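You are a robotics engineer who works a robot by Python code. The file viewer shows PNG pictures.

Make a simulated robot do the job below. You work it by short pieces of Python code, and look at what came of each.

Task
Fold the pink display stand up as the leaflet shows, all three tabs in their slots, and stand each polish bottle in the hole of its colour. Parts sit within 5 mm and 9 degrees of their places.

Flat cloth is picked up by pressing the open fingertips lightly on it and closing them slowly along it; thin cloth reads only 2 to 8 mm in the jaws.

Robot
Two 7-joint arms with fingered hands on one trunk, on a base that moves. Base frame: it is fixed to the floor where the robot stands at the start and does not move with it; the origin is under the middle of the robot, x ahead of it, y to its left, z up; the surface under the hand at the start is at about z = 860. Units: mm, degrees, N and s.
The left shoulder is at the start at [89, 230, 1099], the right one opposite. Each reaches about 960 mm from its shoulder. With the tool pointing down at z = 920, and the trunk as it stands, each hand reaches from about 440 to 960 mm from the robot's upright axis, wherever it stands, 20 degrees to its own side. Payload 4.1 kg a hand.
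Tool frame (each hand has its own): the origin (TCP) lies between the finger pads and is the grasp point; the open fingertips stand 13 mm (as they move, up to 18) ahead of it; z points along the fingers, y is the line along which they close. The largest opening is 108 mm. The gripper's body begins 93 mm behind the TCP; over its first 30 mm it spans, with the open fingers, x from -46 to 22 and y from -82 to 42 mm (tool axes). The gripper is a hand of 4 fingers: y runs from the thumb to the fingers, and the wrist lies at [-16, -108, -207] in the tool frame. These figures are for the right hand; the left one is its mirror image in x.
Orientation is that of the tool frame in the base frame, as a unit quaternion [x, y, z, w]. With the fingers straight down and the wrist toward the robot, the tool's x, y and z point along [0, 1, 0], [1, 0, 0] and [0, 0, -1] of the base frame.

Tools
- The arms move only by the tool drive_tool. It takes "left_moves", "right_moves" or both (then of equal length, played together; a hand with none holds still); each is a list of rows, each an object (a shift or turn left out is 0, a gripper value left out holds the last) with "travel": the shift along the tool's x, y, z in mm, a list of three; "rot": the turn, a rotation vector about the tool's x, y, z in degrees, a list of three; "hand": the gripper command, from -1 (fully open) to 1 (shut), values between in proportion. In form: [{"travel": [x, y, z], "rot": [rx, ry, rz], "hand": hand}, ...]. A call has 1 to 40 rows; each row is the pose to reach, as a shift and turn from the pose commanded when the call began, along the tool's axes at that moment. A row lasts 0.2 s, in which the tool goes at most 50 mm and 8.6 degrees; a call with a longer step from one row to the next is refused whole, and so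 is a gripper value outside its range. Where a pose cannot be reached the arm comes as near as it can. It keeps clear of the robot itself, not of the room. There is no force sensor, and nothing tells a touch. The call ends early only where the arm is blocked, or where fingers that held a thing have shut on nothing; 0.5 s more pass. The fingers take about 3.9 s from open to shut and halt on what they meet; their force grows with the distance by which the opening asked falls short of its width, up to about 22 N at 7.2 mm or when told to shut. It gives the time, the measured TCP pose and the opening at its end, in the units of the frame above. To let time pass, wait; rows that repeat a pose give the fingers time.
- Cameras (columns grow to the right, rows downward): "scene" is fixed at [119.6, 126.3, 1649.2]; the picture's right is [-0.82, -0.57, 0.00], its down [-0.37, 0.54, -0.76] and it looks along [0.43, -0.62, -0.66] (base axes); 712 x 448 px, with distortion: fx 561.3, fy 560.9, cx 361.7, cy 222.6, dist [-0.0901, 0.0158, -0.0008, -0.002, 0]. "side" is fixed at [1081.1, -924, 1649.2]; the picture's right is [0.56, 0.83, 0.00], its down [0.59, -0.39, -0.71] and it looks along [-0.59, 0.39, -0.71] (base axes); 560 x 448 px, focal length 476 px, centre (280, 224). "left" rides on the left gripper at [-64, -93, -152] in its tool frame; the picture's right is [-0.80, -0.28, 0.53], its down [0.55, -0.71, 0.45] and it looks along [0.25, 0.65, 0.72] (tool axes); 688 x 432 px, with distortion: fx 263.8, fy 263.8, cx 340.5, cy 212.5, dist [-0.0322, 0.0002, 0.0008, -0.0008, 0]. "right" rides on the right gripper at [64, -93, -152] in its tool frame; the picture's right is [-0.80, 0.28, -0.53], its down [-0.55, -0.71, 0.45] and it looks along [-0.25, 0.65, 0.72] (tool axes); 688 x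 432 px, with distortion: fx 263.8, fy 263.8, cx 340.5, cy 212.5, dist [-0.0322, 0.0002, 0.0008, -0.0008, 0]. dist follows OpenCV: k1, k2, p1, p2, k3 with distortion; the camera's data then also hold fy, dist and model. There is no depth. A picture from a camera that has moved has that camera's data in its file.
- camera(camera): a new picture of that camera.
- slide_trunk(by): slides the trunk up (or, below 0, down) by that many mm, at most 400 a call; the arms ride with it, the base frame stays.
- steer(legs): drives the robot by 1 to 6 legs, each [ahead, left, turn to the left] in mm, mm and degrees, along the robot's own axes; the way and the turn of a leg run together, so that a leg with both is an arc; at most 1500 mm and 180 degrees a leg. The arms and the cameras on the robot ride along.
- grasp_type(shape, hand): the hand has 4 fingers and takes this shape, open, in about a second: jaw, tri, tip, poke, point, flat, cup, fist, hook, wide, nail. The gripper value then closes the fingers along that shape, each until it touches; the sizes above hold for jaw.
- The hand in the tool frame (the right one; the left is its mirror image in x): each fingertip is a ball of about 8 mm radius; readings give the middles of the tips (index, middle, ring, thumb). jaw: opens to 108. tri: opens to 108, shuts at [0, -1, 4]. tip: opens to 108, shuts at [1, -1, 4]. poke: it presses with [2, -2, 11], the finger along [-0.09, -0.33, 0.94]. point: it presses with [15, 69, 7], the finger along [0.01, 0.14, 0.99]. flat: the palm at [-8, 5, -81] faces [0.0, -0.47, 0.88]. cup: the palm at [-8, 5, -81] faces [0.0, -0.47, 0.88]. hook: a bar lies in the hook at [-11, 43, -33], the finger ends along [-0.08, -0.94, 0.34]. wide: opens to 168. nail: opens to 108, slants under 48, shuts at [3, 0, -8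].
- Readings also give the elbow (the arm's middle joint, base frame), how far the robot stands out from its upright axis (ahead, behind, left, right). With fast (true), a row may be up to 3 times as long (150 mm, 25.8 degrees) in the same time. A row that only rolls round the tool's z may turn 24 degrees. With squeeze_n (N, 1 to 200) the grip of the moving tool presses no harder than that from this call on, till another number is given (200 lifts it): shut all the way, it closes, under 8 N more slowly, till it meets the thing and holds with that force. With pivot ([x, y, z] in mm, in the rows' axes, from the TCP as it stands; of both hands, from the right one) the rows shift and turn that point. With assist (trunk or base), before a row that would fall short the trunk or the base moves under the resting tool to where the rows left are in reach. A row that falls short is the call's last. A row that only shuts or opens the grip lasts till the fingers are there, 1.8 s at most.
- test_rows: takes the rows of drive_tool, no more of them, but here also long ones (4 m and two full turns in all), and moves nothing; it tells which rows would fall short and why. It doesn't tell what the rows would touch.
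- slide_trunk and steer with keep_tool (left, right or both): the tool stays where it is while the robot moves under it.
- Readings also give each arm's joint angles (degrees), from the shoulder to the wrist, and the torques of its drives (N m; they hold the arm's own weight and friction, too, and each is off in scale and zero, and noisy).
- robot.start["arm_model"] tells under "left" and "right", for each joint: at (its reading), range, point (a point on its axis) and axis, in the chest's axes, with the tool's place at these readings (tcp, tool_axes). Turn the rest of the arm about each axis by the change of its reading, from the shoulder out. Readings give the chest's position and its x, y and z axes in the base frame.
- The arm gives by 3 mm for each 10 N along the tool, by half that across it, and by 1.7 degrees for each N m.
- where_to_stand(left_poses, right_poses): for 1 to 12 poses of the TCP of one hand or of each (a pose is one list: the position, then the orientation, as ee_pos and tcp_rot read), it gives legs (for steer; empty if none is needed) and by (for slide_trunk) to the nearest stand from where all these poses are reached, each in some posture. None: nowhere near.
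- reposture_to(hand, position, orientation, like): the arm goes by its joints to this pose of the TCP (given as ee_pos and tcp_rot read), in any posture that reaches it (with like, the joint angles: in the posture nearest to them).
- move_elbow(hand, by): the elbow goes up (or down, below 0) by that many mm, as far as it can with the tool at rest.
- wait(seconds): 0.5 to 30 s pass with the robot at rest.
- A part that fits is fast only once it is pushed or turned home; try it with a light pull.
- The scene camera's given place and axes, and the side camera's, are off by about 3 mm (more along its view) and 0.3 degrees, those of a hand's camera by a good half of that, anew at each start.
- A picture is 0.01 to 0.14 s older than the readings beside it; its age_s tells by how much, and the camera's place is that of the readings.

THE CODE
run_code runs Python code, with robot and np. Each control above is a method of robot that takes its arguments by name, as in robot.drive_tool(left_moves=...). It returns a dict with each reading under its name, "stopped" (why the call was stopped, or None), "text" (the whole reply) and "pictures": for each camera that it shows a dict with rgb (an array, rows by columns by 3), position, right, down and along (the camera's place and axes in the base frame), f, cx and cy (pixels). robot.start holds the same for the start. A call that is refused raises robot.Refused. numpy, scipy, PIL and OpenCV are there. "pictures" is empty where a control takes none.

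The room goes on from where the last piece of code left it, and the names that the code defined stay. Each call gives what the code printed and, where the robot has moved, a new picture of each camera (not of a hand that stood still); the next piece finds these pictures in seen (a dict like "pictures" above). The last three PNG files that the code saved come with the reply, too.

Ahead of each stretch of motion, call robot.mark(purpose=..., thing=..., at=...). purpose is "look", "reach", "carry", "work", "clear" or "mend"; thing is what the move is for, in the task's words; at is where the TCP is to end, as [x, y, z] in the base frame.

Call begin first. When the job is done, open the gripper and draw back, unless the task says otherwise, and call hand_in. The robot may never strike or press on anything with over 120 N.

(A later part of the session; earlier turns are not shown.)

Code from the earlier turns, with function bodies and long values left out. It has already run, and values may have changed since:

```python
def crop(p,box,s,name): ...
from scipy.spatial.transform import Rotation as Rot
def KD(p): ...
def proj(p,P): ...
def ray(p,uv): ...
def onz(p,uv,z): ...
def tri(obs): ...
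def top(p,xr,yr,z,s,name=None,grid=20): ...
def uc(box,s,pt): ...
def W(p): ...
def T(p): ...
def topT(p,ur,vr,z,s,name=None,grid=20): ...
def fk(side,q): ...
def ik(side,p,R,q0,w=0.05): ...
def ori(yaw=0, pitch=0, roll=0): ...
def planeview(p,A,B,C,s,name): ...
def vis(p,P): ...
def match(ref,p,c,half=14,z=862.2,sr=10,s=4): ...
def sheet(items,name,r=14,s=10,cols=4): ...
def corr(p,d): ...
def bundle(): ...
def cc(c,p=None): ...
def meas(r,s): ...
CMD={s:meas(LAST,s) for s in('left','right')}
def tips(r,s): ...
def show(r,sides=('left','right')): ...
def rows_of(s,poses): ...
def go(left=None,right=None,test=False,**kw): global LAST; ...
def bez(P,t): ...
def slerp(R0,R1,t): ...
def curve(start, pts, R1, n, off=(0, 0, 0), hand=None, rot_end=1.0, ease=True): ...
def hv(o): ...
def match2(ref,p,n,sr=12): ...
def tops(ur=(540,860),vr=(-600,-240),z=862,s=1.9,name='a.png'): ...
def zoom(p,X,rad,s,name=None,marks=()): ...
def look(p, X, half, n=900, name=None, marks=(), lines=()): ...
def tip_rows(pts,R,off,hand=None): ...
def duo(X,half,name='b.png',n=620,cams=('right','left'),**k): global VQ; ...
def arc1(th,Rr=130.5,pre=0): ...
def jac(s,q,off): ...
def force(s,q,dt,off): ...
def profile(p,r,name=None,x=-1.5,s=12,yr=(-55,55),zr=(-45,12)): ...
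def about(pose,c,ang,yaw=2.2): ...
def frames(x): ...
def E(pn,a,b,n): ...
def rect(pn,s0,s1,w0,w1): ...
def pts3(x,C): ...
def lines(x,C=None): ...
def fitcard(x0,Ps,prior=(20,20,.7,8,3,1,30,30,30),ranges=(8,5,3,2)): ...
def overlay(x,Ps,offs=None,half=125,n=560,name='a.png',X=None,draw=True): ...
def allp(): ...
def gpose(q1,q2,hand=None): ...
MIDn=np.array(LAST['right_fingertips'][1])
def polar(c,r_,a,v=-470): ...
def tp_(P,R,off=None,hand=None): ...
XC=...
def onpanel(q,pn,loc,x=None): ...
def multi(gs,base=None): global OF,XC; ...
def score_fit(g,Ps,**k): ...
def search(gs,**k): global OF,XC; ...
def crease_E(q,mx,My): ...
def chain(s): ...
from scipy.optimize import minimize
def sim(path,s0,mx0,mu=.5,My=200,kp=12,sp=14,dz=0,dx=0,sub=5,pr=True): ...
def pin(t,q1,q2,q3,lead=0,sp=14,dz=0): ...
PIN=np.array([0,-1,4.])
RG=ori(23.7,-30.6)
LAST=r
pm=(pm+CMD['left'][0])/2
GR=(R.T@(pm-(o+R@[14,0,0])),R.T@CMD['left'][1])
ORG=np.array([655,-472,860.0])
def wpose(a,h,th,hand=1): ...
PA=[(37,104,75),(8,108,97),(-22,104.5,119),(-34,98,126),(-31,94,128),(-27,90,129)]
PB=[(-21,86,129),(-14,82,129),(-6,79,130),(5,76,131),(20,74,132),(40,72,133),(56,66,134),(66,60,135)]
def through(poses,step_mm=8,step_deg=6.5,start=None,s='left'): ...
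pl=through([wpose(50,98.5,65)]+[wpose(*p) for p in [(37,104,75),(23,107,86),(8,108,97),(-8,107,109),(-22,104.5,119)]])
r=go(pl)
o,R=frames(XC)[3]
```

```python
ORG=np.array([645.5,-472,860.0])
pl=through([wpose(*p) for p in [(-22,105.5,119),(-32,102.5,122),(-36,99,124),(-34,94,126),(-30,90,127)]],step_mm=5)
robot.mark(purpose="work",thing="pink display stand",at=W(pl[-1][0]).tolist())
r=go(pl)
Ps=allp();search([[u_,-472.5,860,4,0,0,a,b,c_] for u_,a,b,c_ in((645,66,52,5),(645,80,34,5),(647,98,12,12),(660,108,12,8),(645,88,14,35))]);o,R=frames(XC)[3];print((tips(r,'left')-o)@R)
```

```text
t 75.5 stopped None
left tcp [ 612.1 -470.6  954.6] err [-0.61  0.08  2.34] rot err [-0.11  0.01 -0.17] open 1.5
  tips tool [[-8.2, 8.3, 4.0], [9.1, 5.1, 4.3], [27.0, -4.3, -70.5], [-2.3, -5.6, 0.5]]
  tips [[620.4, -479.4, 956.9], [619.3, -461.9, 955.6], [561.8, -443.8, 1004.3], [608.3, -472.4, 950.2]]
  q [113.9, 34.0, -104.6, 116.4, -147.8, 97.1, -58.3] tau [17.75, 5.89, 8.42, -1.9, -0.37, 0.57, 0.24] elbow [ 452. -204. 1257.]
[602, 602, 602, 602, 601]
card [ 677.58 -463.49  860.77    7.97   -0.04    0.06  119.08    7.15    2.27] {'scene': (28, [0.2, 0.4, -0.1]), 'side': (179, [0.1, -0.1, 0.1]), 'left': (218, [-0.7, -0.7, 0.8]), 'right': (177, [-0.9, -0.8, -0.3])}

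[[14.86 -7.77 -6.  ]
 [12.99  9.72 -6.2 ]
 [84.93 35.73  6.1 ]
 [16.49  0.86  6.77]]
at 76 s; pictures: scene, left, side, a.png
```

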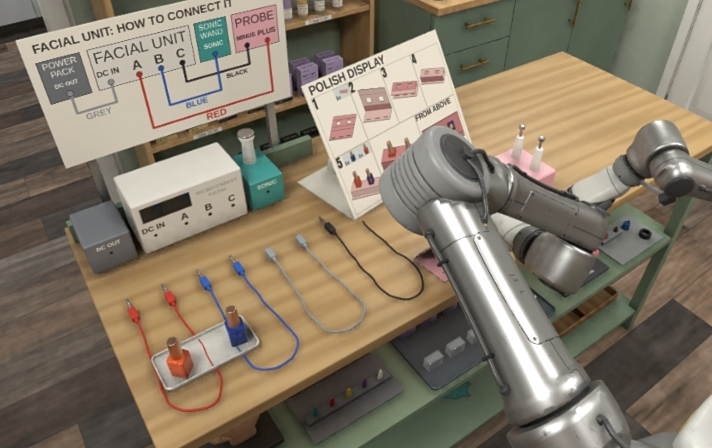

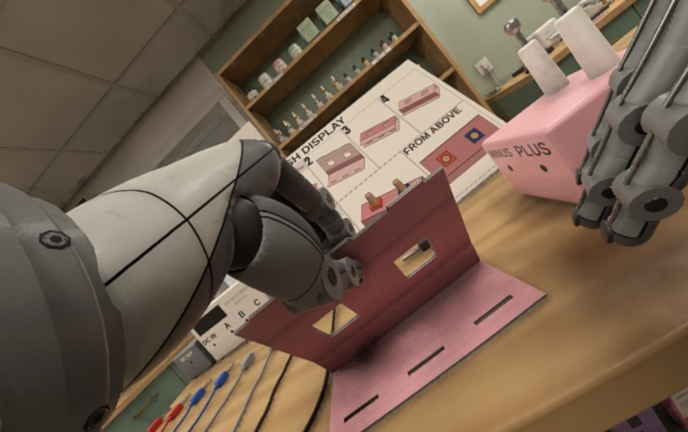

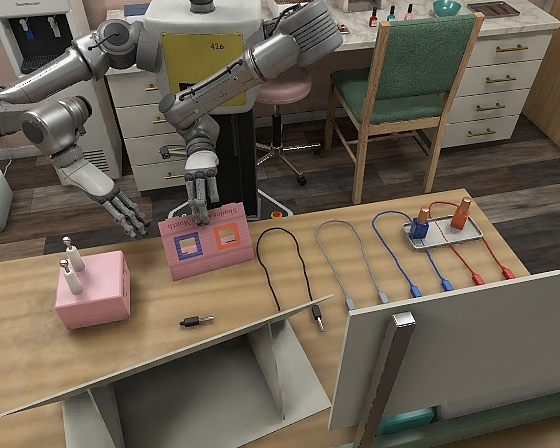

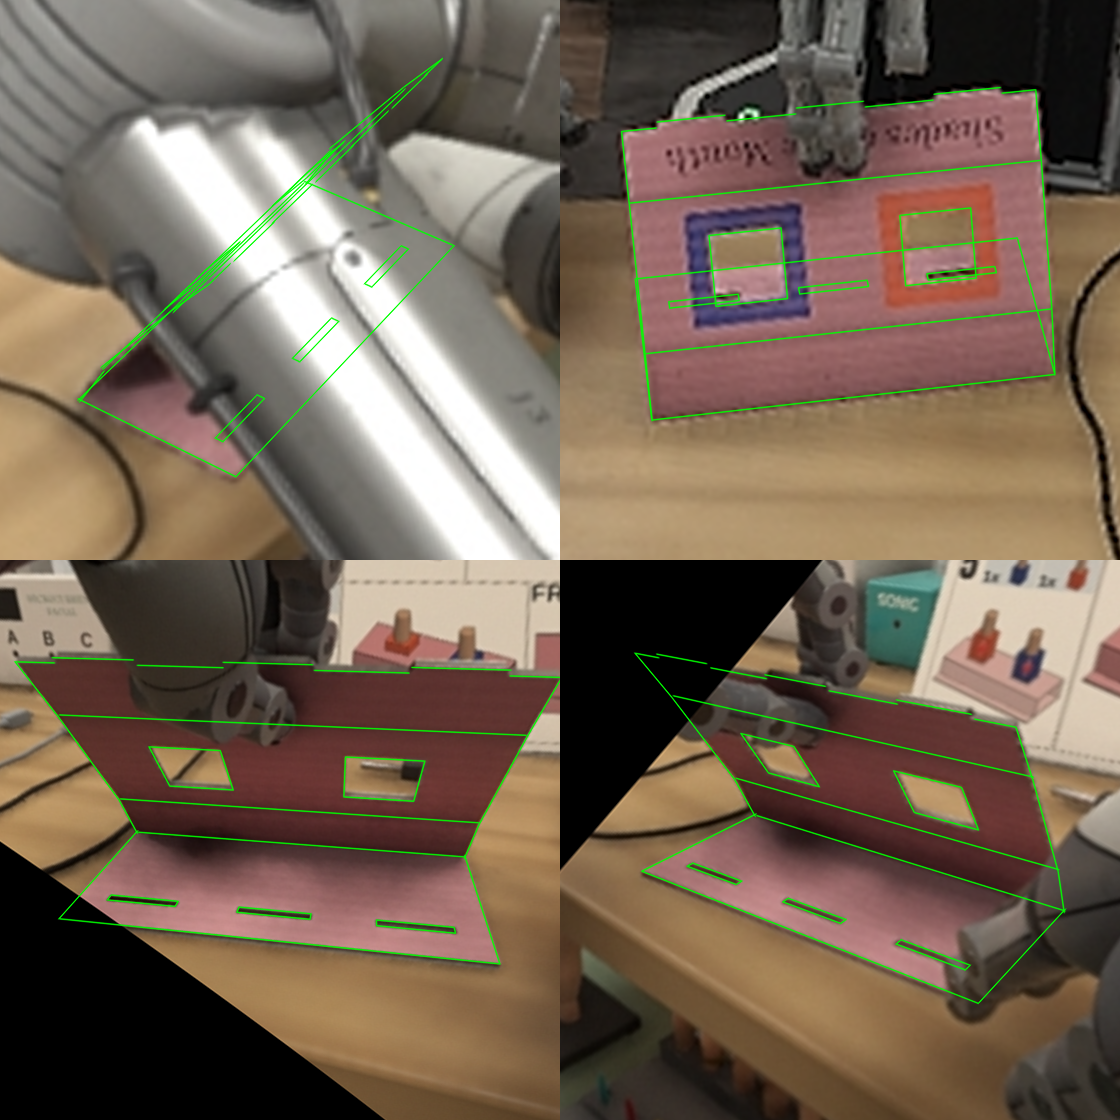

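```python
def simh(path,q0,mx0,My=250,kp=12,sp=14,dx=0,dz=0,sub=5,pr=True):
    q=np.array(q0,float);mx=list(mx0);P,th=chain([0,0,0,*q]);prev=np.r_[P[3]+(P[4]-P[3])*sp/33.5,th];Fm=np.zeros(2)
    for tg in path:
        tg=np.array(tg,float)+[dx,dz,0]
        for f in np.linspace(0,1,sub+1)[1:]:
            g=prev+(tg-prev)*f
            def En(q):
                P,th=chain([0,0,0,*q]);pp=P[3]+(P[4]-P[3])*sp/33.5
                return sum(crease_E(q[i],mx[i],My*(.75 if i==0 else 1)) for i in range(3))+.5*1.5*((pp-g[:2])**2).sum()+np.radians(.5*kp*(th-g[2])**2)+20*(np.minimum(P[:,1],0)**2).sum()
            q=minimize(En,q,method='BFGS').x;P,th=chain([0,0,0,*q]);mx=[max(a,b) for a,b in zip(mx,q)];F=1.5*(g[:2]-P[3]-(P[4]-P[3])*sp/33.5);Fm=np.maximum(Fm,abs(F))
        prev=tg
        if pr:print(tg.round(),'q',q.round(),'F',F.round(1),'Mp',round(kp*(g[2]-th)))
    print('end',q.round(),'max',np.round(mx),'Fmax',Fm.round(1))
PA=[(-64,87,134),(-62,83,138),(-58,80,139),(-52,79,139),(-44,79,139)]
PB=[(-32,78,137),(-18,76,136),(0,77,135),(20,78,135),(42,74,135),(60,66,135),(72,57,135)]
simh(PA+PB,[119,7,1],[120,0,0])
for k in(dict(My=350),dict(kp=6),dict(dz=3)):simh(PA,[119,7,1],[120,0,0],pr=False,**k)
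XC[2]=860;XC[4:6]=0
o0,R0=frames(XC)[0];mt=o0+R0@[-52,-20,0];print(mt)
RH4=ori(72,-7,-9.5)
pr=curve(CMD['right'],[(610,-555,893),[mt[0]-3,mt[1]-9,884],[mt[0],mt[1],873]],RH4,8,off=MIDn)+tip_rows([(mt[0],mt[1],z_) for z_ in(869,865.5,863.3)],RH4,MIDn)
go(right=pr,test=True)
```

```text
[-64.  87. 134.] q [119.   8.   3.] F [ 1.7 -4.7] Mp 36
[-62.  83. 138.] q [118.  10.   5.] F [ 5.7 -9.7] Mp 56
[-58.  80. 139.] q [116.  12.   6.] F [  9.6 -15.3] Mp 60
[-52.  79. 139.] q [81. 56.  2.] F [ 4.6 -8.5] Mp -8
[-44.  79. 139.] q [69. 67.  3.] F [ 4.3 -8.4] Mp 6
[-32.  78. 137.] q [52. 80.  4.] F [ 4.2 -8.8] Mp 22
[-18.  76. 136.] q [33. 91.  6.] F [ 4.3 -9.9] Mp 68
[  0.  77. 135.] q [20. 91. 10.] F [  3.6 -11.2] Mp 160
[ 20.  78. 135.] q [12. 82. 25.] F [  1.6 -10.9] Mp 196
[ 42.  74. 135.] q [ 7. 66. 46.] F [-0.5 -9. ] Mp 180
[ 60.  66. 135.] q [ 5. 52. 62.] F [-0.8 -6.8] Mp 194
[ 72.  57. 135.] q [ 3. 42. 72.] F [ 0.1 -5.4] Mp 217
end [ 3. 42. 72.] max [120.  92.  72.] Fmax [10.2 16.3]
end [74. 60.  3.] max [120.  60.   7.] Fmax [13.3 24.7]
end [69. 67.  3.] max [120.  67.   5.] Fmax [10.7 17.7]
end [73. 60.  4.] max [120.  60.   7.] Fmax [ 9.7 16.6]
[ 628.86 -490.5   860.  ]
every row is in reach
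right fingertips at the last pose, as now bent (base frame): [[385.0, -676.0, 865.0], [412.0, -683.0, 863.0], [424.0, -703.0, 873.0], [353.0, -713.0, 875.0]]
at 76 s; pictures: scene, side
```

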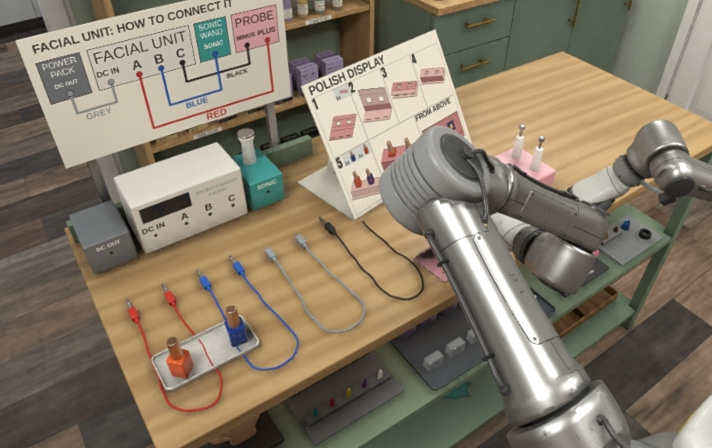

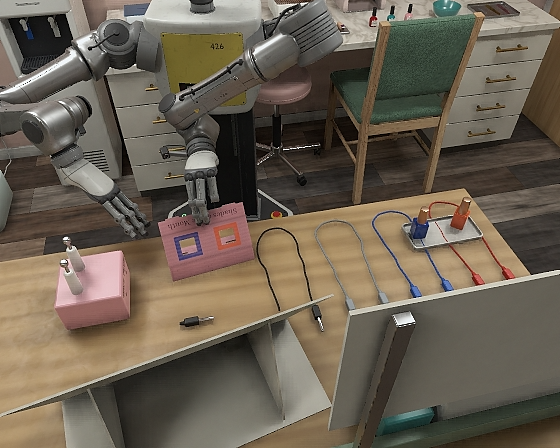

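```python
PC=[(-56,105,113),(-38,112,94),(-14,107,80),(2,98,88),(20,82,102),(35,62,116),(44,44,128),(46,36,133)]
for mu in(.27,.5):
    sim(PC,[0,0,0,119,7,1],[120,0,0],mu=mu,My=260)
XC[2]=860;XC[4:6]=0
ORG=np.array([677.6,-472,860.0])
pl=through([wpose(*p) for p in PC[:6]],step_mm=12,step_deg=7);print(len(pl))
go(pl+[wpose(*p) for p in PC[6:]],test=True)
```

```text
[-56. 105. 113.] s [-24.  -0.   0. 101.   7.   2.] F [-0.7 -2.4] Mp 27
[-38. 112.  94.] s [-49.   2.   1.  80.   4.   3.] F [-0.3 -0.8] Mp 65
[-14. 107.  80.] s [-49.   1.   1.  69.   2.   3.] F [ 0.1 -0.3] Mp 61
[ 2. 98. 88.] s [-47.  -0.  -0.  61.   3.   9.] F [ 0.3 -2.9] Mp 188
[ 20.  82. 102.] s [-47.  -0. -13.  58.   4.  32.] F [-1.3 -5.3] Mp 254
[ 35.  62. 116.] s [-48.  -0. -30.  58.   4.  62.] F [ 0.5 -2.7] Mp 264
[ 44.  44. 128.] s [-45.  -0. -41.  58.   4.  86.] F [ 0.8 -2.5] Mp 260
[ 46.  36. 133.] s [-44.  -0. -46.  58.   4.  96.] F [ 0.7 -2.5] Mp 256
end [-44.  -0. -46.  58.   4.  96.] max [120.   9.  96.] Fmax 6.3
[-56. 105. 113.] s [ -9.   5.   4. 106.   7.  -0.] F [-1.3 -2.2] Mp -38
[-38. 112.  94.] s [-41.   1.   1.  84.   4.   2.] F [-0.7 -1. ] Mp 34
[-14. 107.  80.] s [-44.  -0.   0.  72.   3.   2.] F [-0.4 -0.5] Mp 37
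[ 2. 98. 88.] s [-44.  -0.  -0.  62.   3.   8.] F [-0.6 -4.7] Mp 173
[ 20.  82. 102.] s [-44.  -0. -12.  58.   5.  32.] F [-3.  -7.5] Mp 231
[ 35.  62. 116.] s [-45.  -0. -29.  58.   4.  64.] F [-1.7 -4.1] Mp 230
[ 44.  44. 128.] s [-45.  -0. -41.  58.   4.  85.] F [ 1.3 -2.3] Mp 268
[ 46.  36. 133.] s [-44.  -0. -46.  58.   4.  95.] F [ 1.3 -2.3] Mp 265
end [-44.  -0. -46.  58.   4.  95.] max [120.   9.  95.] Fmax 8.7
15
every row is in reach
left fingertips at the last pose, as now bent (base frame): [[508.0, -709.0, 901.0], [512.0, -695.0, 900.0], [462.0, -653.0, 943.0], [501.0, -698.0, 892.0]]
at 76 s; pictures: scene, side
```

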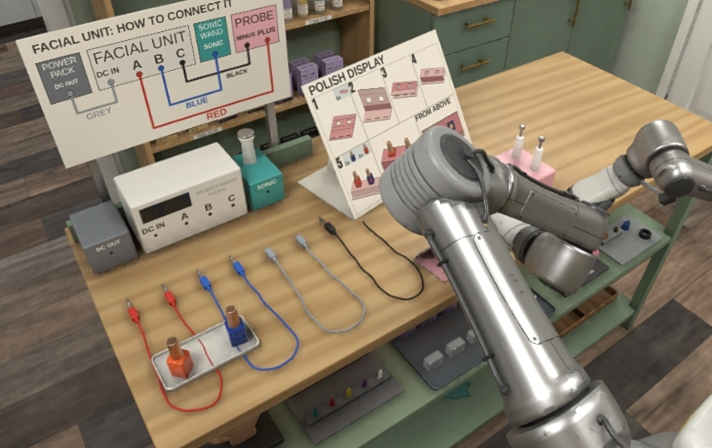

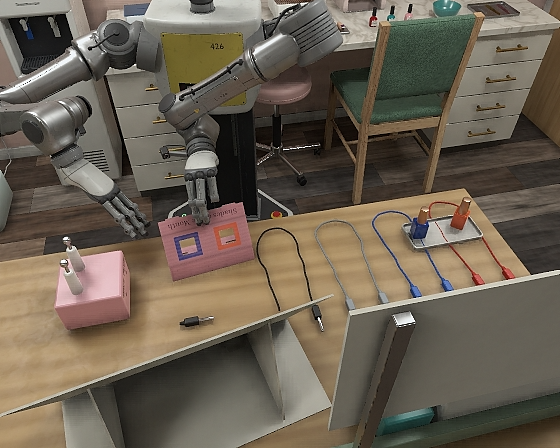

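```python
def wpose(a,h,th,yaw=0,hand=1):
    R=Rot.from_euler('z',yaw,degrees=True).as_matrix()@Rot.from_euler('y',-th,degrees=True).as_matrix();return (ORG+[a,0,h]+R@GR[0],R@GR[1],hand)
PC=[(-48,104,114,-1),(-20,111.5,95,-3),(6,107,81,-4),(22,98,88,-4),(40,82,102,-4),(55,62,116,-4)]
pl=through([wpose(*p) for p in PC],step_mm=12,step_deg=6.5)
robot.mark(purpose="work",thing="pink display stand",at=W(pl[-1][0]).tolist())
r=go(pl)
Ps=allp();VL=(30,20,10,10,60,8,30,30,30)
search([[u_,-472,860.5,0,t,0,58,4,c_] for u_,t,c_ in((650,-30,62),(644,-30,55),(656,-28,65),(640,-31,45))],prior=VL);o,R=frames(XC)[3];print((tips(r,'left')-o)@R)
```

```text
t 79.3 stopped None
left tcp [ 731.54 -470.6   925.9 ] err [ 1.14 -0.07  1.15] rot err [ 0.16  0.7  -0.1 ] open 1.0
  tips tool [[-10.9, 9.0, 4.8], [6.3, 8.3, 5.3], [27.0, -4.3, -70.5], [-2.3, -4.4, 0.8]]
  tips [[740.1, -482.8, 926.0], [742.2, -465.7, 926.1], [694.3, -441.4, 984.9], [728.0, -472.3, 922.8]]
  q [106.9, 40.3, -103.0, 95.0, -144.5, 67.3, -75.7] tau [21.73, 6.03, 8.74, -2.28, -0.71, 0.55, 0.21] elbow [ 464. -154. 1224.]
[495, 493, 493, 493]
card [ 653.   -465.06  858.85   -5.84  -31.03    0.1    58.88    6.07   63.46] {'scene': (37, [-0.5, 0.1, -0.4]), 'side': (119, [0.2, 0.1, -0.0]), 'left': (148, [0.2, -0.7, 1.8]), 'right': (191, [1.4, -0.5, 0.8])}

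[[14.68 -8.6  -7.84]
 [14.76  8.62 -8.11]
 [79.42 27.99 34.04]
 [13.17  0.65  5.65]]
at 79 s; pictures: scene, left, side, a.png
```

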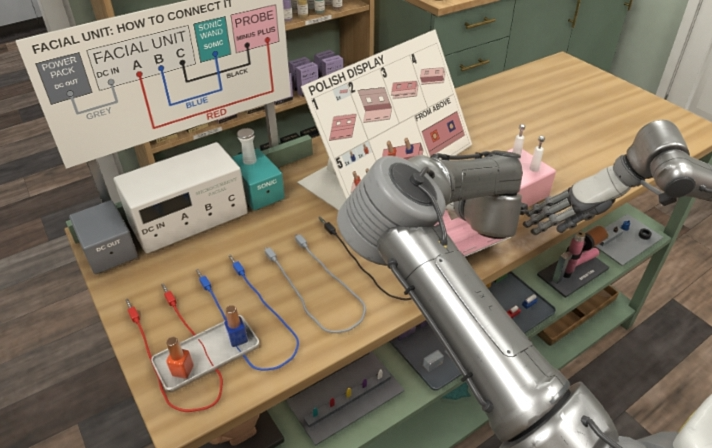

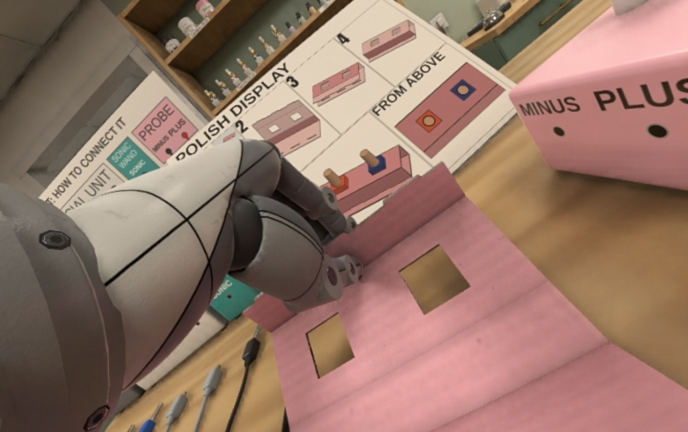

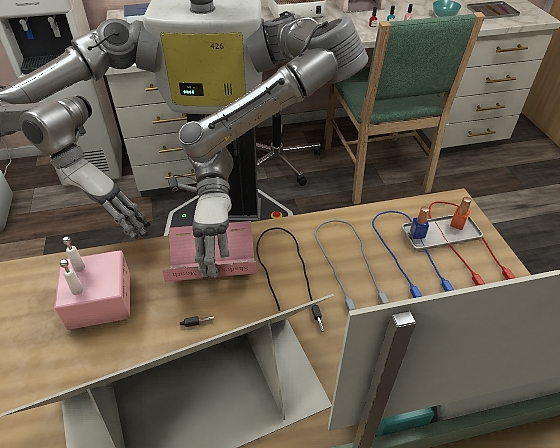

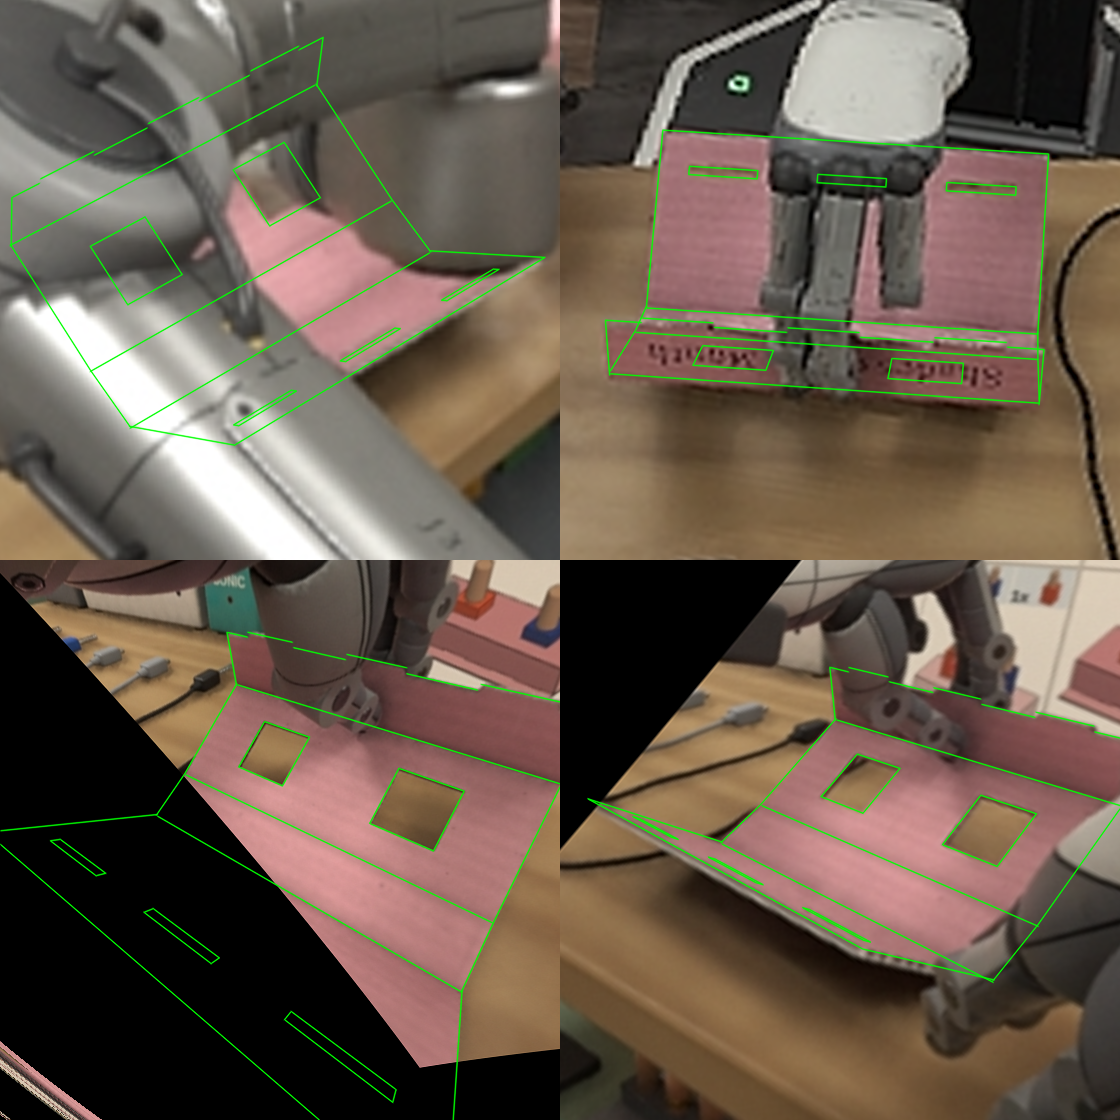

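```python
pl=through([wpose(62,50,123,-2),wpose(66,39,131,0)],step_mm=7,step_deg=5)
robot.mark(purpose="work",thing="pink display stand",at=W(pl[-1][0]).tolist())
r=go(pl)
Ps=allp();search([[u_,-468,860.5,-3,t,0,58,5,c_] for u_,t,c_ in((653,-44,92),(657,-42,86))],prior=VL);o,R=frames(XC)[3];print((tips(r,'left')-o)@R)
PD=[(82,60,131),(62,85,132),(35,101,133),(8,106.5,134),(-16,105,135)]
sim(PD,[0,0,XC[4],*XC[6:9]],[120,0,XC[8]],mu=.27,My=220)
```

```text
t 81.0 stopped None
left tcp [ 742.17 -472.08  900.8 ] err [ 1.51 -1.4  -0.26] rot err [ 0.25  0.4  -0.4 ] open 2.8
  tips tool [[-9.5, 9.3, 5.1], [13.4, 8.6, 5.4], [27.0, -4.3, -70.5], [-2.5, -4.0, 0.3]]
  tips [[751.7, -482.4, 903.5], [752.7, -459.5, 904.4], [689.0, -445.3, 947.4], [739.6, -474.2, 897.5]]
  q [103.9, 32.7, -108.7, 96.3, -161.3, 82.7, -61.8] tau [20.95, 7.0, 8.08, -1.72, -0.61, 0.59, 0.29] elbow [ 473. -199. 1192.]
[387, 387]
card [ 657.48 -470.71  858.64   -2.1   -45.32    0.13   68.93   -9.91   94.66] {'scene': (0, [0.0, 0.0, 0.0]), 'side': (134, [0.0, 0.3, 0.1]), 'left': (128, [-0.2, -0.6, -0.3]), 'right': (125, [0.1, -1.3, -0.6])}

[[15.31 -7.96 -6.73]
 [16.11 14.93 -7.17]
 [77.13 26.71 40.26]
 [13.54 -0.29  6.94]]
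[ 82.  60. 131.] s [  3.  -0. -30.  58.   3.  85.] F [ 0.6 -1.7] Mp 175
[ 62.  85. 132.] s [ 6. -0. -9. 57.  2. 72.] F [ 0.4 -1.4] Mp 115
[ 35. 101. 133.] s [ 7. -0. -0. 66.  2. 59.] F [ 0.1 -0.6] Mp 60
[  8. 106. 134.] s [-7.  2.  1. 72.  3. 55.] F [-0.2 -0.3] Mp 38
[-16. 105. 135.] s [-31.   0.   0.  73.   3.  55.] F [-0.2 -0.4] Mp 40
end [-31.   0.   0.  73.   3.  55.] max [120.   3.  95.] Fmax 2.1
at 81 s; pictures: scene, left, side, a.png
```

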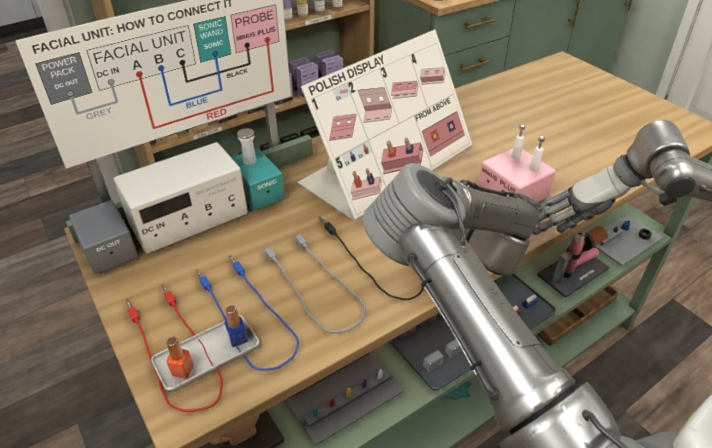

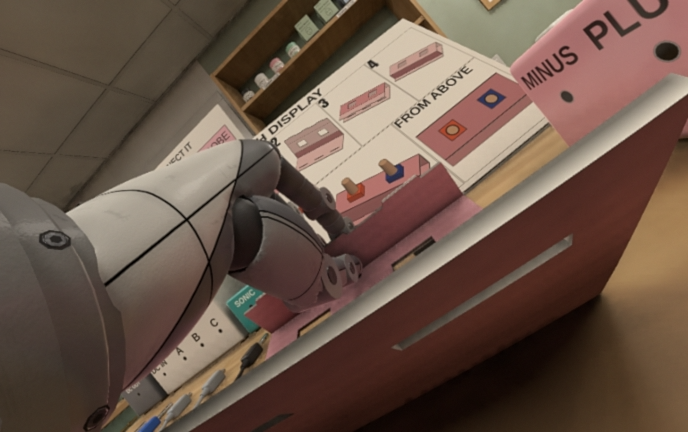

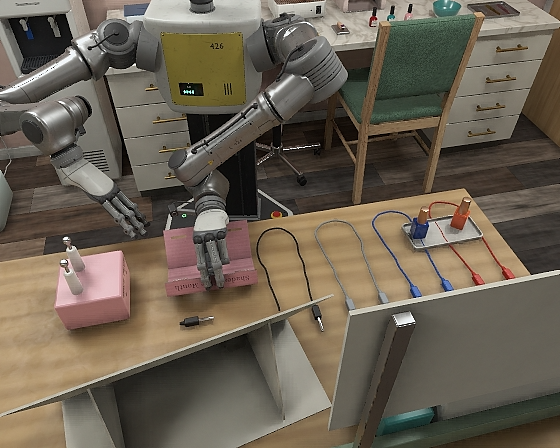

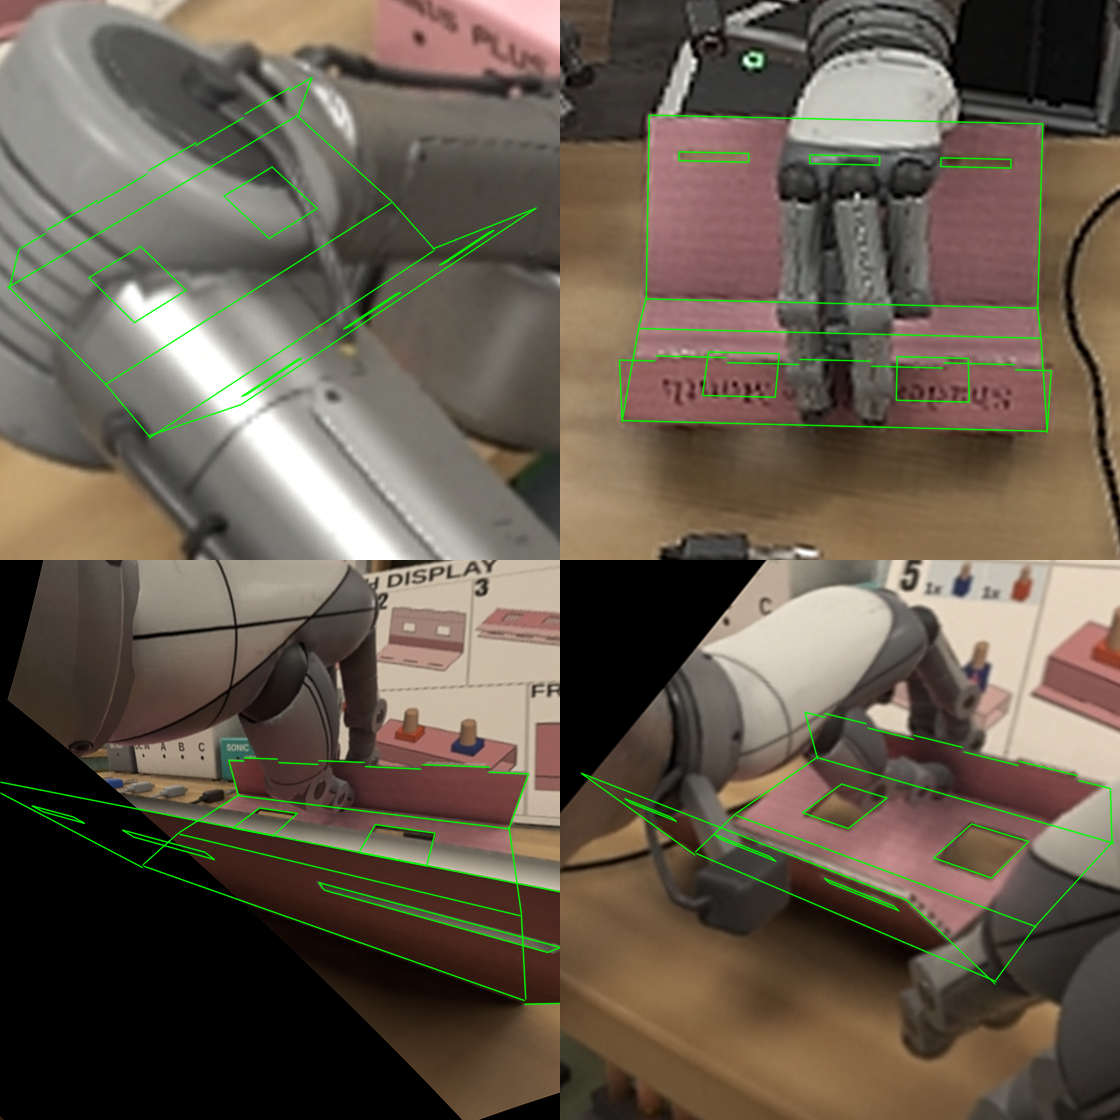

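```python
def pin2(q1,q2,th,thh,dz,t=0):
    p=pin(t,q1,q2,th-t-q1-q2);return (p[0],p[1]+dz,thh)
PD=[(84,56,126),(64,83,126),pin2(64,2,124,128,-2),pin2(78,3,130,130,-4),pin2(93,3,136,132,-5),pin2(108,3,141,134,-4),pin2(118,4,145,135,-2.5)]
for mu in(.2,.3):sim(PD,[0,0,-45,58,4,92],[120,0,92],mu=mu,My=210)
print(np.array(PD))
```

```text
[ 84.  56. 126.] s [  2.  -0. -33.  58.   3.  84.] F [ 0.4 -1.7] Mp 170
[ 64.  83. 126.] s [  4.  -0. -12.  57.   2.  69.] F [ 0.3 -1.3] Mp 107
[ 33.  98. 128.] s [-1. -0. -0. 63.  2. 59.] F [-0.5 -2.2] Mp 44
[  8. 103. 130.] s [-14.  -0.  -0.  70.   3.  55.] F [-0.3 -1.3] Mp 34
[-19. 102. 132.] s [-41.  -0.  -0.  69.   3.  57.] F [-0.4 -1.8] Mp 38
[-44.  96. 134.] s [-77.  -0.  -0.  62.   3.  64.] F [-0.7 -3.1] Mp 55
[-61.  89. 135.] s [-107.   -0.   -3.   57.    2.   71.] F [-0.7 -3.2] Mp 85
end [-107.   -0.   -3.   57.    2.   71.] max [120.   3.  92.] Fmax 3.5
[ 84.  56. 126.] s [  2.  -0. -33.  58.   3.  84.] F [ 0.6 -1.6] Mp 173
[ 64.  83. 126.] s [  4.  -0. -12.  57.   2.  69.] F [ 0.4 -1.2] Mp 109
[ 33.  98. 128.] s [ 2. -0. -0. 64.  2. 59.] F [-0.9 -3.2] Mp 29
[  8. 103. 130.] s [-0. -0. -0. 77.  4. 52.] F [-1.2 -5. ] Mp -25
[-19. 102. 132.] s [-0. -0. -0. 91.  5. 43.] F [-0.7 -6.6] Mp -80
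[-44.  96. 134.] s [ -0.  -0.  -0. 105.   6.  32.] F [-0.3 -5.4] Mp -114
[-61.  89. 135.] s [ -0.  -0.   0. 115.   7.  24.] F [-0.9 -4.1] Mp -138
end [ -0.  -0.   0. 115.   7.  24.] max [120.   7.  92.] Fmax 7.2
[[ 84.    56.   126.  ]
 [ 64.    83.   126.  ]
 [ 32.81  98.22 128.  ]
 [  7.85 102.73 130.  ]
 [-18.64 101.82 132.  ]
 [-44.29  96.38 134.  ]
 [-61.26  89.3  135.  ]]
at 81 s; pictures: none, as the robot has not moved
```

```python
ORG=np.array([657.5,-472,860.0])
pl=through([wpose(*p) for p in [(85,56,126),(76,71,126),(64,83,126),(50,92,127),(35,98,128)]],step_mm=13)
robot.mark(purpose="work",thing="pink display stand",at=W(pl[-1][0]).tolist())
r=go(pl)
Ps=allp();search([[u_,-471,860.2,-1,0,0,a,2,c_] for u_,a,c_ in((659,64,59),(652,60,60),(665,66,50))]);o,R=frames(XC)[3];print((tips(r,'left')-o)@R)
```

```text
t 83.3 stopped None
left tcp [ 689.59 -470.42  959.3 ] err [-0.09  0.26 -0.91] rot err [ 0.02 -0.22 -0.07] open 0.3
  tips tool [[-9.5, 9.0, 5.0], [9.6, 8.5, 5.1], [27.0, -4.3, -70.5], [-2.5, -3.9, 1.1]]
  tips [[699.0, -480.6, 961.5], [699.7, -461.5, 962.3], [638.2, -443.8, 1008.0], [687.5, -472.6, 955.6]]
  q [111.1, 36.6, -105.5, 105.8, -152.5, 86.8, -64.1] tau [20.93, 6.56, 9.22, -2.78, -0.89, 0.76, 0.25] elbow [ 459. -184. 1246.]
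[509, 509, 509]
card [ 654.62 -471.58  860.52   -1.28    0.34    0.19   60.36    2.1    54.98] {'scene': (20, [0.0, 0.2, -0.2]), 'side': (146, [0.1, 0.1, -0.0]), 'left': (145, [-0.8, -1.9, 0.9]), 'right': (198, [-0.4, -0.4, 0.4])}

[[13.57 -7.68 -5.97]
 [14.11 11.4  -6.61]
 [83.3  27.91 26.9 ]
 [13.8   0.07  7.08]]
at 83 s; pictures: scene, left, side, a.png
```

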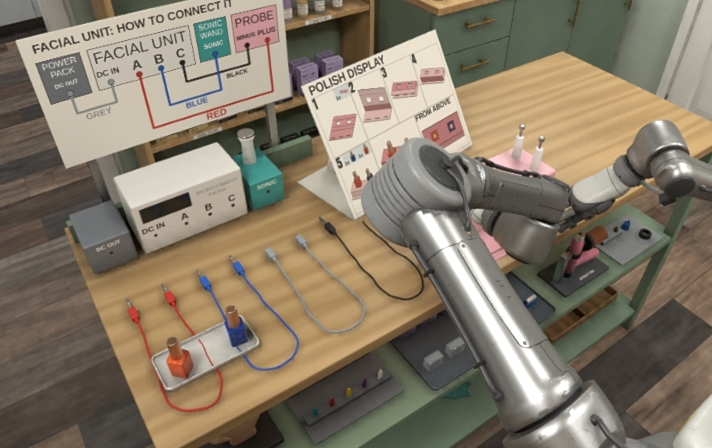

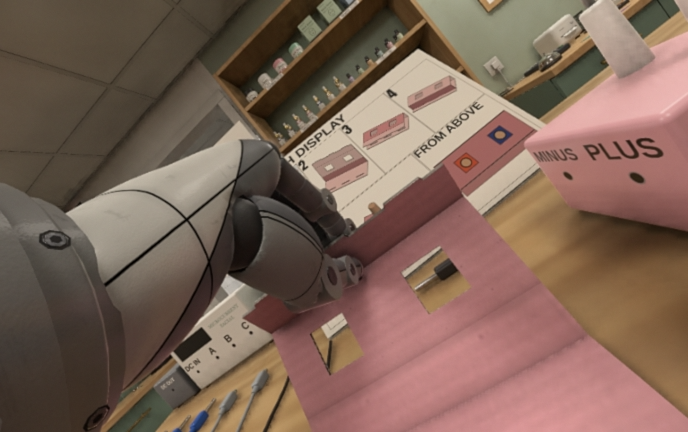

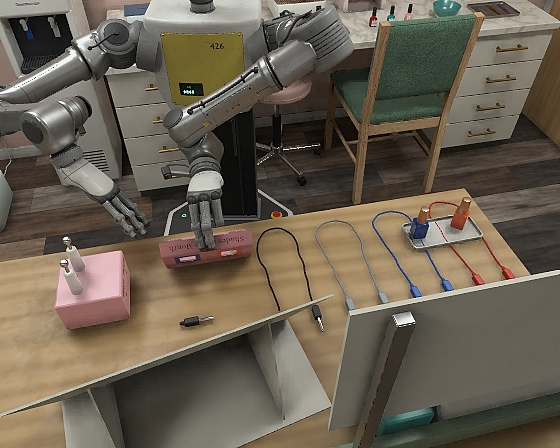

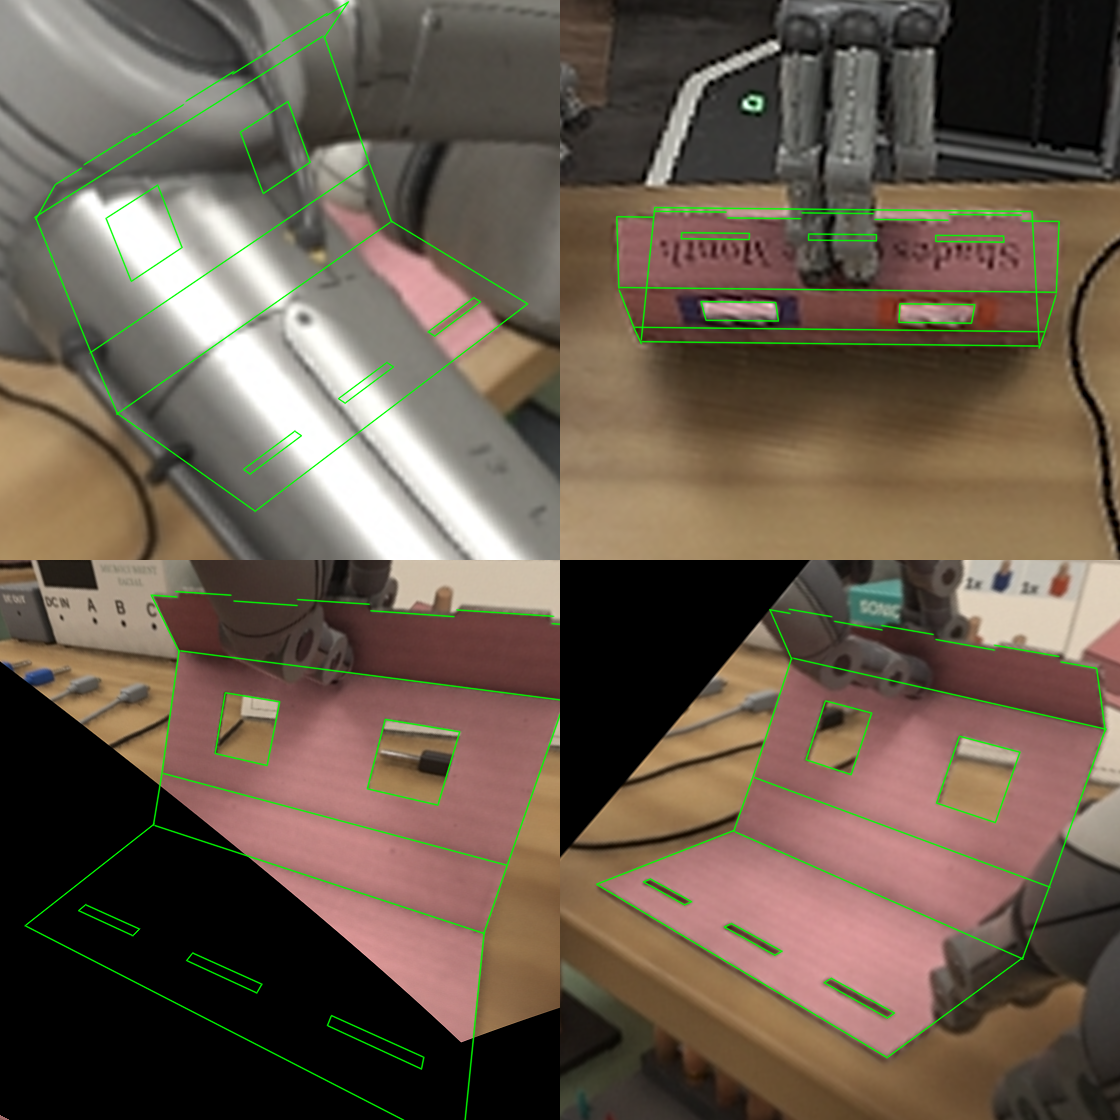

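```python
XC[2]=860;XC[4:6]=0
o0,R0=frames(XC)[0];mt=o0+R0@[-15.5,-81.5,0];print(mt)
RH4=ori(50,-6,-10.5)
pr=curve(CMD['right'],[(622,-565,895),[mt[0],mt[1],885],[mt[0],mt[1],873]],RH4,6,off=MIDn)+tip_rows([(mt[0],mt[1],z_) for z_ in(869,865.8,864)],RH4,MIDn)
robot.mark(purpose="reach",thing="pink display stand",at=W(pr[-1][0]).tolist())
r=go(right=pr)
Ps=allp();search([XC]);o,R=frames(XC)[0];print((tips(r,'right')-o)@R)
duo(mt+[0,-5,12],50,cams=('left','side'),n=560)
```

```text
[ 637.3  -552.71  860.  ]
t 85.7 stopped None
right tcp [ 556.8  -637.39  855.3 ] err [ 0.34 -0.08  2.11] rot err [ 0.2  -0.49 -0.26] open 0.1
  tips tool [[13.3, 105.4, -26.1], [-12.0, 115.9, -23.5], [-35.1, 105.1, -26.4], [14.2, 54.2, -30.0]]
  tips [[612.4, -544.1, 868.2], [638.6, -552.3, 869.3], [649.0, -574.3, 877.5], [578.4, -581.6, 876.8]]
  q [56.9, 50.7, -47.1, 117.3, 66.0, -74.8, 4.7] tau [20.3, 8.69, 5.84, 2.04, -0.64, 0.05, -0.13] elbow [ 231. -911.  978.]
[484]
card [ 657.73 -476.71  860.07    6.64   -0.34    0.11   62.85    2.01   54.37] {'scene': (9, [-0.1, 0.0, -0.1]), 'side': (159, [0.3, 0.3, -0.2]), 'left': (139, [-1.0, -1.1, 0.9]), 'right': (177, [-0.4, -0.7, 0.7])}

[[-52.86 -61.65   7.93]
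 [-27.77 -72.88   9.24]
 [-20.04 -95.92  17.49]
 [-90.97 -95.03  16.34]]
at 86 s; pictures: scene, right, side, a.png, b.png
```

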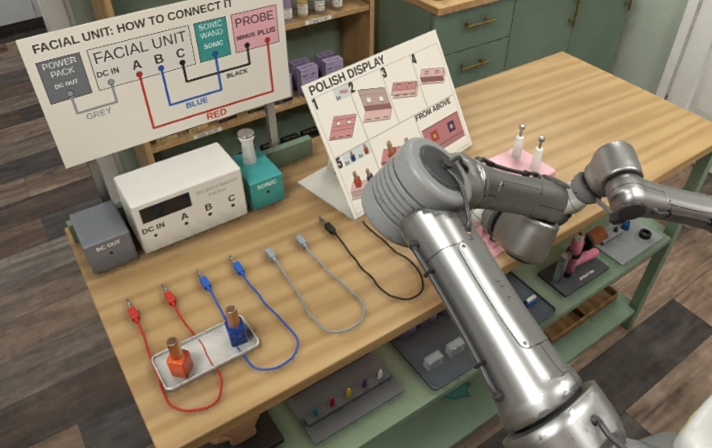

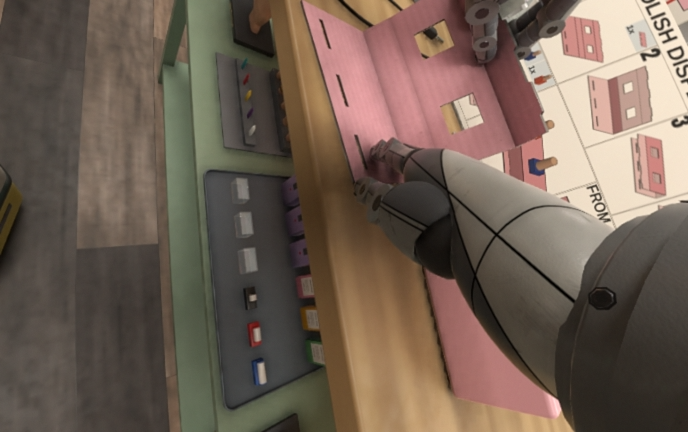

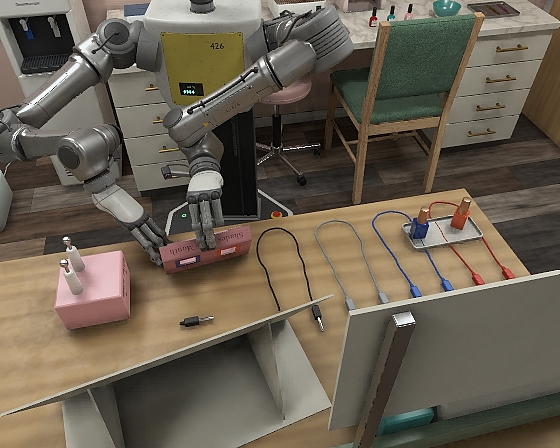

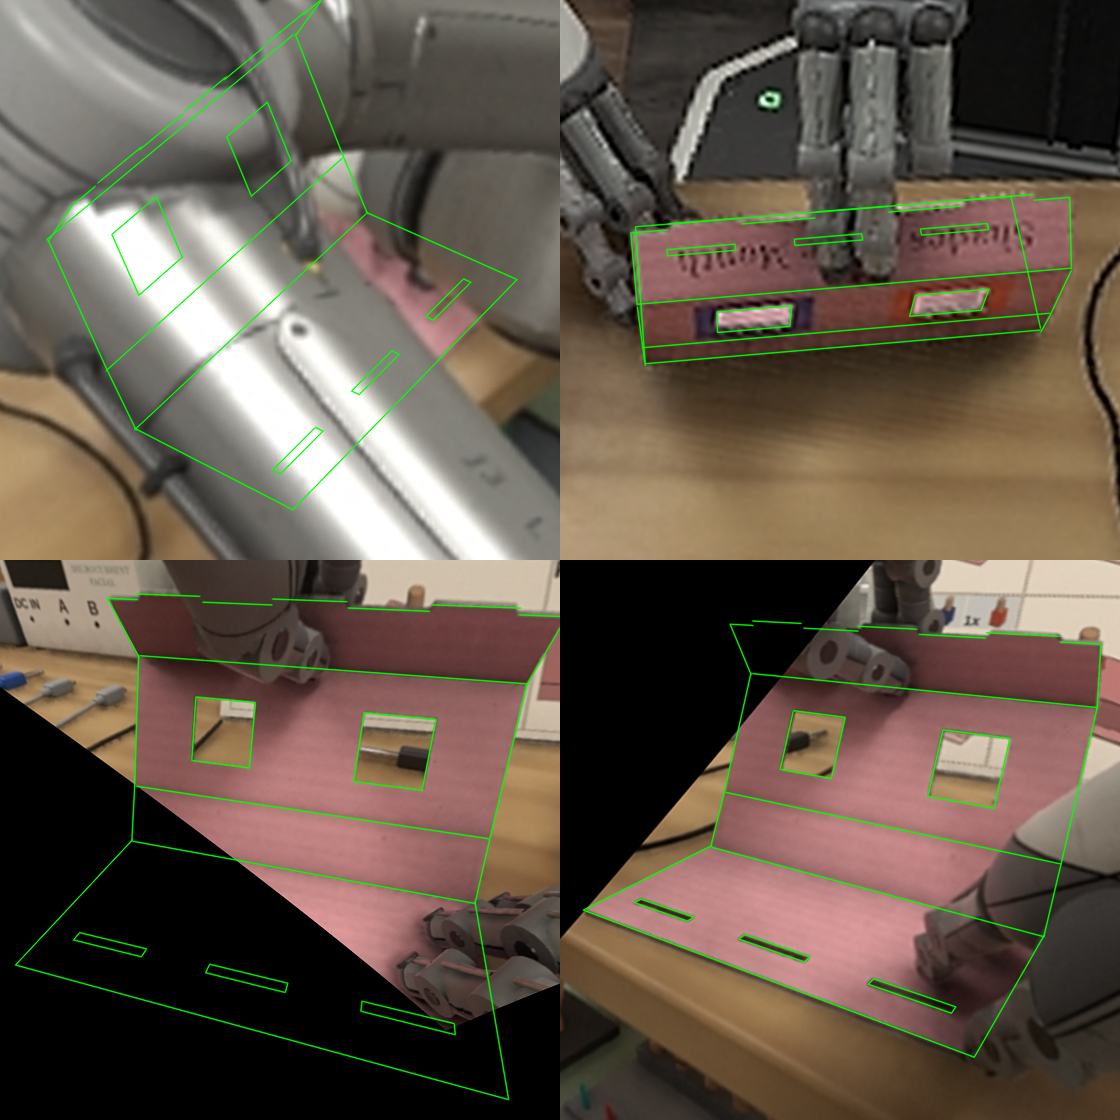

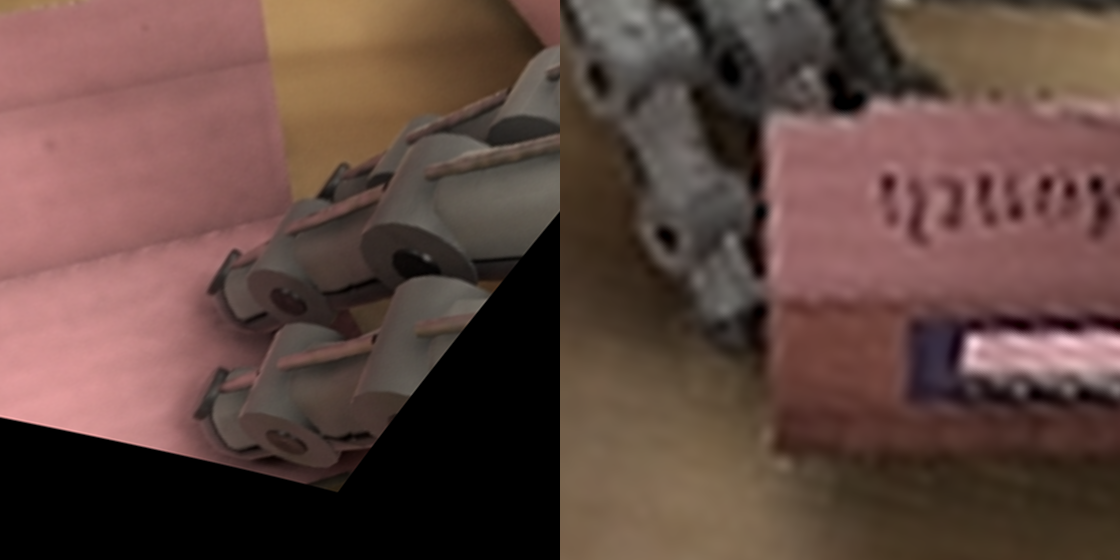

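```python
Ps=allp();search([XC]);XC[2]=860;XC[4:6]=0
def cpose(a,h,th,yaw,w=0,hand=1):
    o0,R0=frames(XC)[0];R=Rot.from_euler('z',yaw,degrees=True).as_matrix()@Rot.from_euler('y',-th,degrees=True).as_matrix()
    return (o0+R0@[a,w,h]+R@GR[0],R@GR[1],hand)
o0,R0=frames(XC)[0];cur=R0.T@(ORG+[35,0,98]-o0);print(cur)
pl=through([cpose(a,h,th,y_,cur[1]) for a,h,th,y_ in[(28,98,128,.3),(8,101.7,130,1),(-18.6,101.3,132,2),(-40,97,134,3)]],step_mm=11)
p,R=CMD['right'];n=len(pl)
pr=[(p,R,None)]*(n//2)+[(p+[0,0,z_],R,None) for z_ in(2,5,7.5)]
robot.mark(purpose="work",thing="pink display stand",at=W(pl[-1][0]).tolist())
r=go(pl,pr)
Ps=allp();search([[XC[0]+du,XC[1],860.2,XC[3]+dy,0,0,a,5,c_] for du,dy,a,c_ in((0,0,103,33),(-10,5,97,38),(-20,10,92,42),(-30,0,85,48))]);o,R=frames(XC)[0];print((tips(r,'right')-o)@R)
```

```text
[482]
card [ 657.61 -476.73  860.21    6.67   -0.33    0.13   62.6     2.21   54.34] {'scene': (8, [-0.1, -0.0, -0.1]), 'side': (159, [0.3, 0.3, -0.2]), 'left': (139, [-1.0, -1.1, 0.9]), 'right': (176, [-0.2, -0.6, 0.6])}

[35.2   0.65 98.  ]
t 88.0 stopped None
left tcp [ 613.13 -480.81  962.2 ] err [-1.57 -1.23  3.3 ] rot err [-0.31 -0.45  0.14] open 1.8
  tips tool [[-7.3, 9.0, 4.9], [7.6, 7.7, 4.1], [27.0, -4.3, -70.5], [-2.2, -5.1, 1.0]]
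  tips [[622.7, -488.3, 965.6], [621.1, -473.4, 966.1], [555.4, -457.1, 1004.8], [610.7, -482.7, 957.5]]
  q [118.7, 25.7, -111.8, 112.8, -146.0, 101.9, -49.8] tau [15.1, 5.88, 6.56, -1.74, 0.18, -0.7, 0.24] elbow [ 434. -266. 1270.]
right tcp [ 557.8  -637.76  861.3 ] err [ 1.34 -0.45  0.61] rot err [ 0.1  -0.35 -0.18] open 0.1
  tips tool [[12.9, 104.0, -26.4], [-10.8, 111.6, -18.2], [-35.1, 105.1, -26.4], [14.2, 54.2, -30.0]]
  tips [[612.7, -545.6, 874.4], [636.3, -556.1, 870.0], [650.0, -574.5, 883.2], [579.4, -581.9, 882.6]]
  q [57.8, 50.7, -46.9, 117.0, 66.9, -75.5, 4.6] tau [21.3, 7.65, 7.01, 0.94, -1.03, 0.48, -0.02] elbow [ 238. -906.  981.]
[608, 608, 608, 608]
card [ 657.28 -476.88  860.27    6.71   -0.17    0.07  105.84    3.68   31.04] {'scene': (91, [0.1, 0.4, -0.2]), 'side': (170, [0.1, -0.1, 0.2]), 'left': (182, [-0.7, -1.1, 0.2]), 'right': (165, [-0.8, -0.6, 0.0])}

[[-52.37 -63.01  14.05]
 [-30.15 -76.21   9.74]
 [-18.72 -96.09  22.95]
 [-89.67 -95.21  22.21]]
at 88 s; pictures: scene, right, left, side, a.png
```

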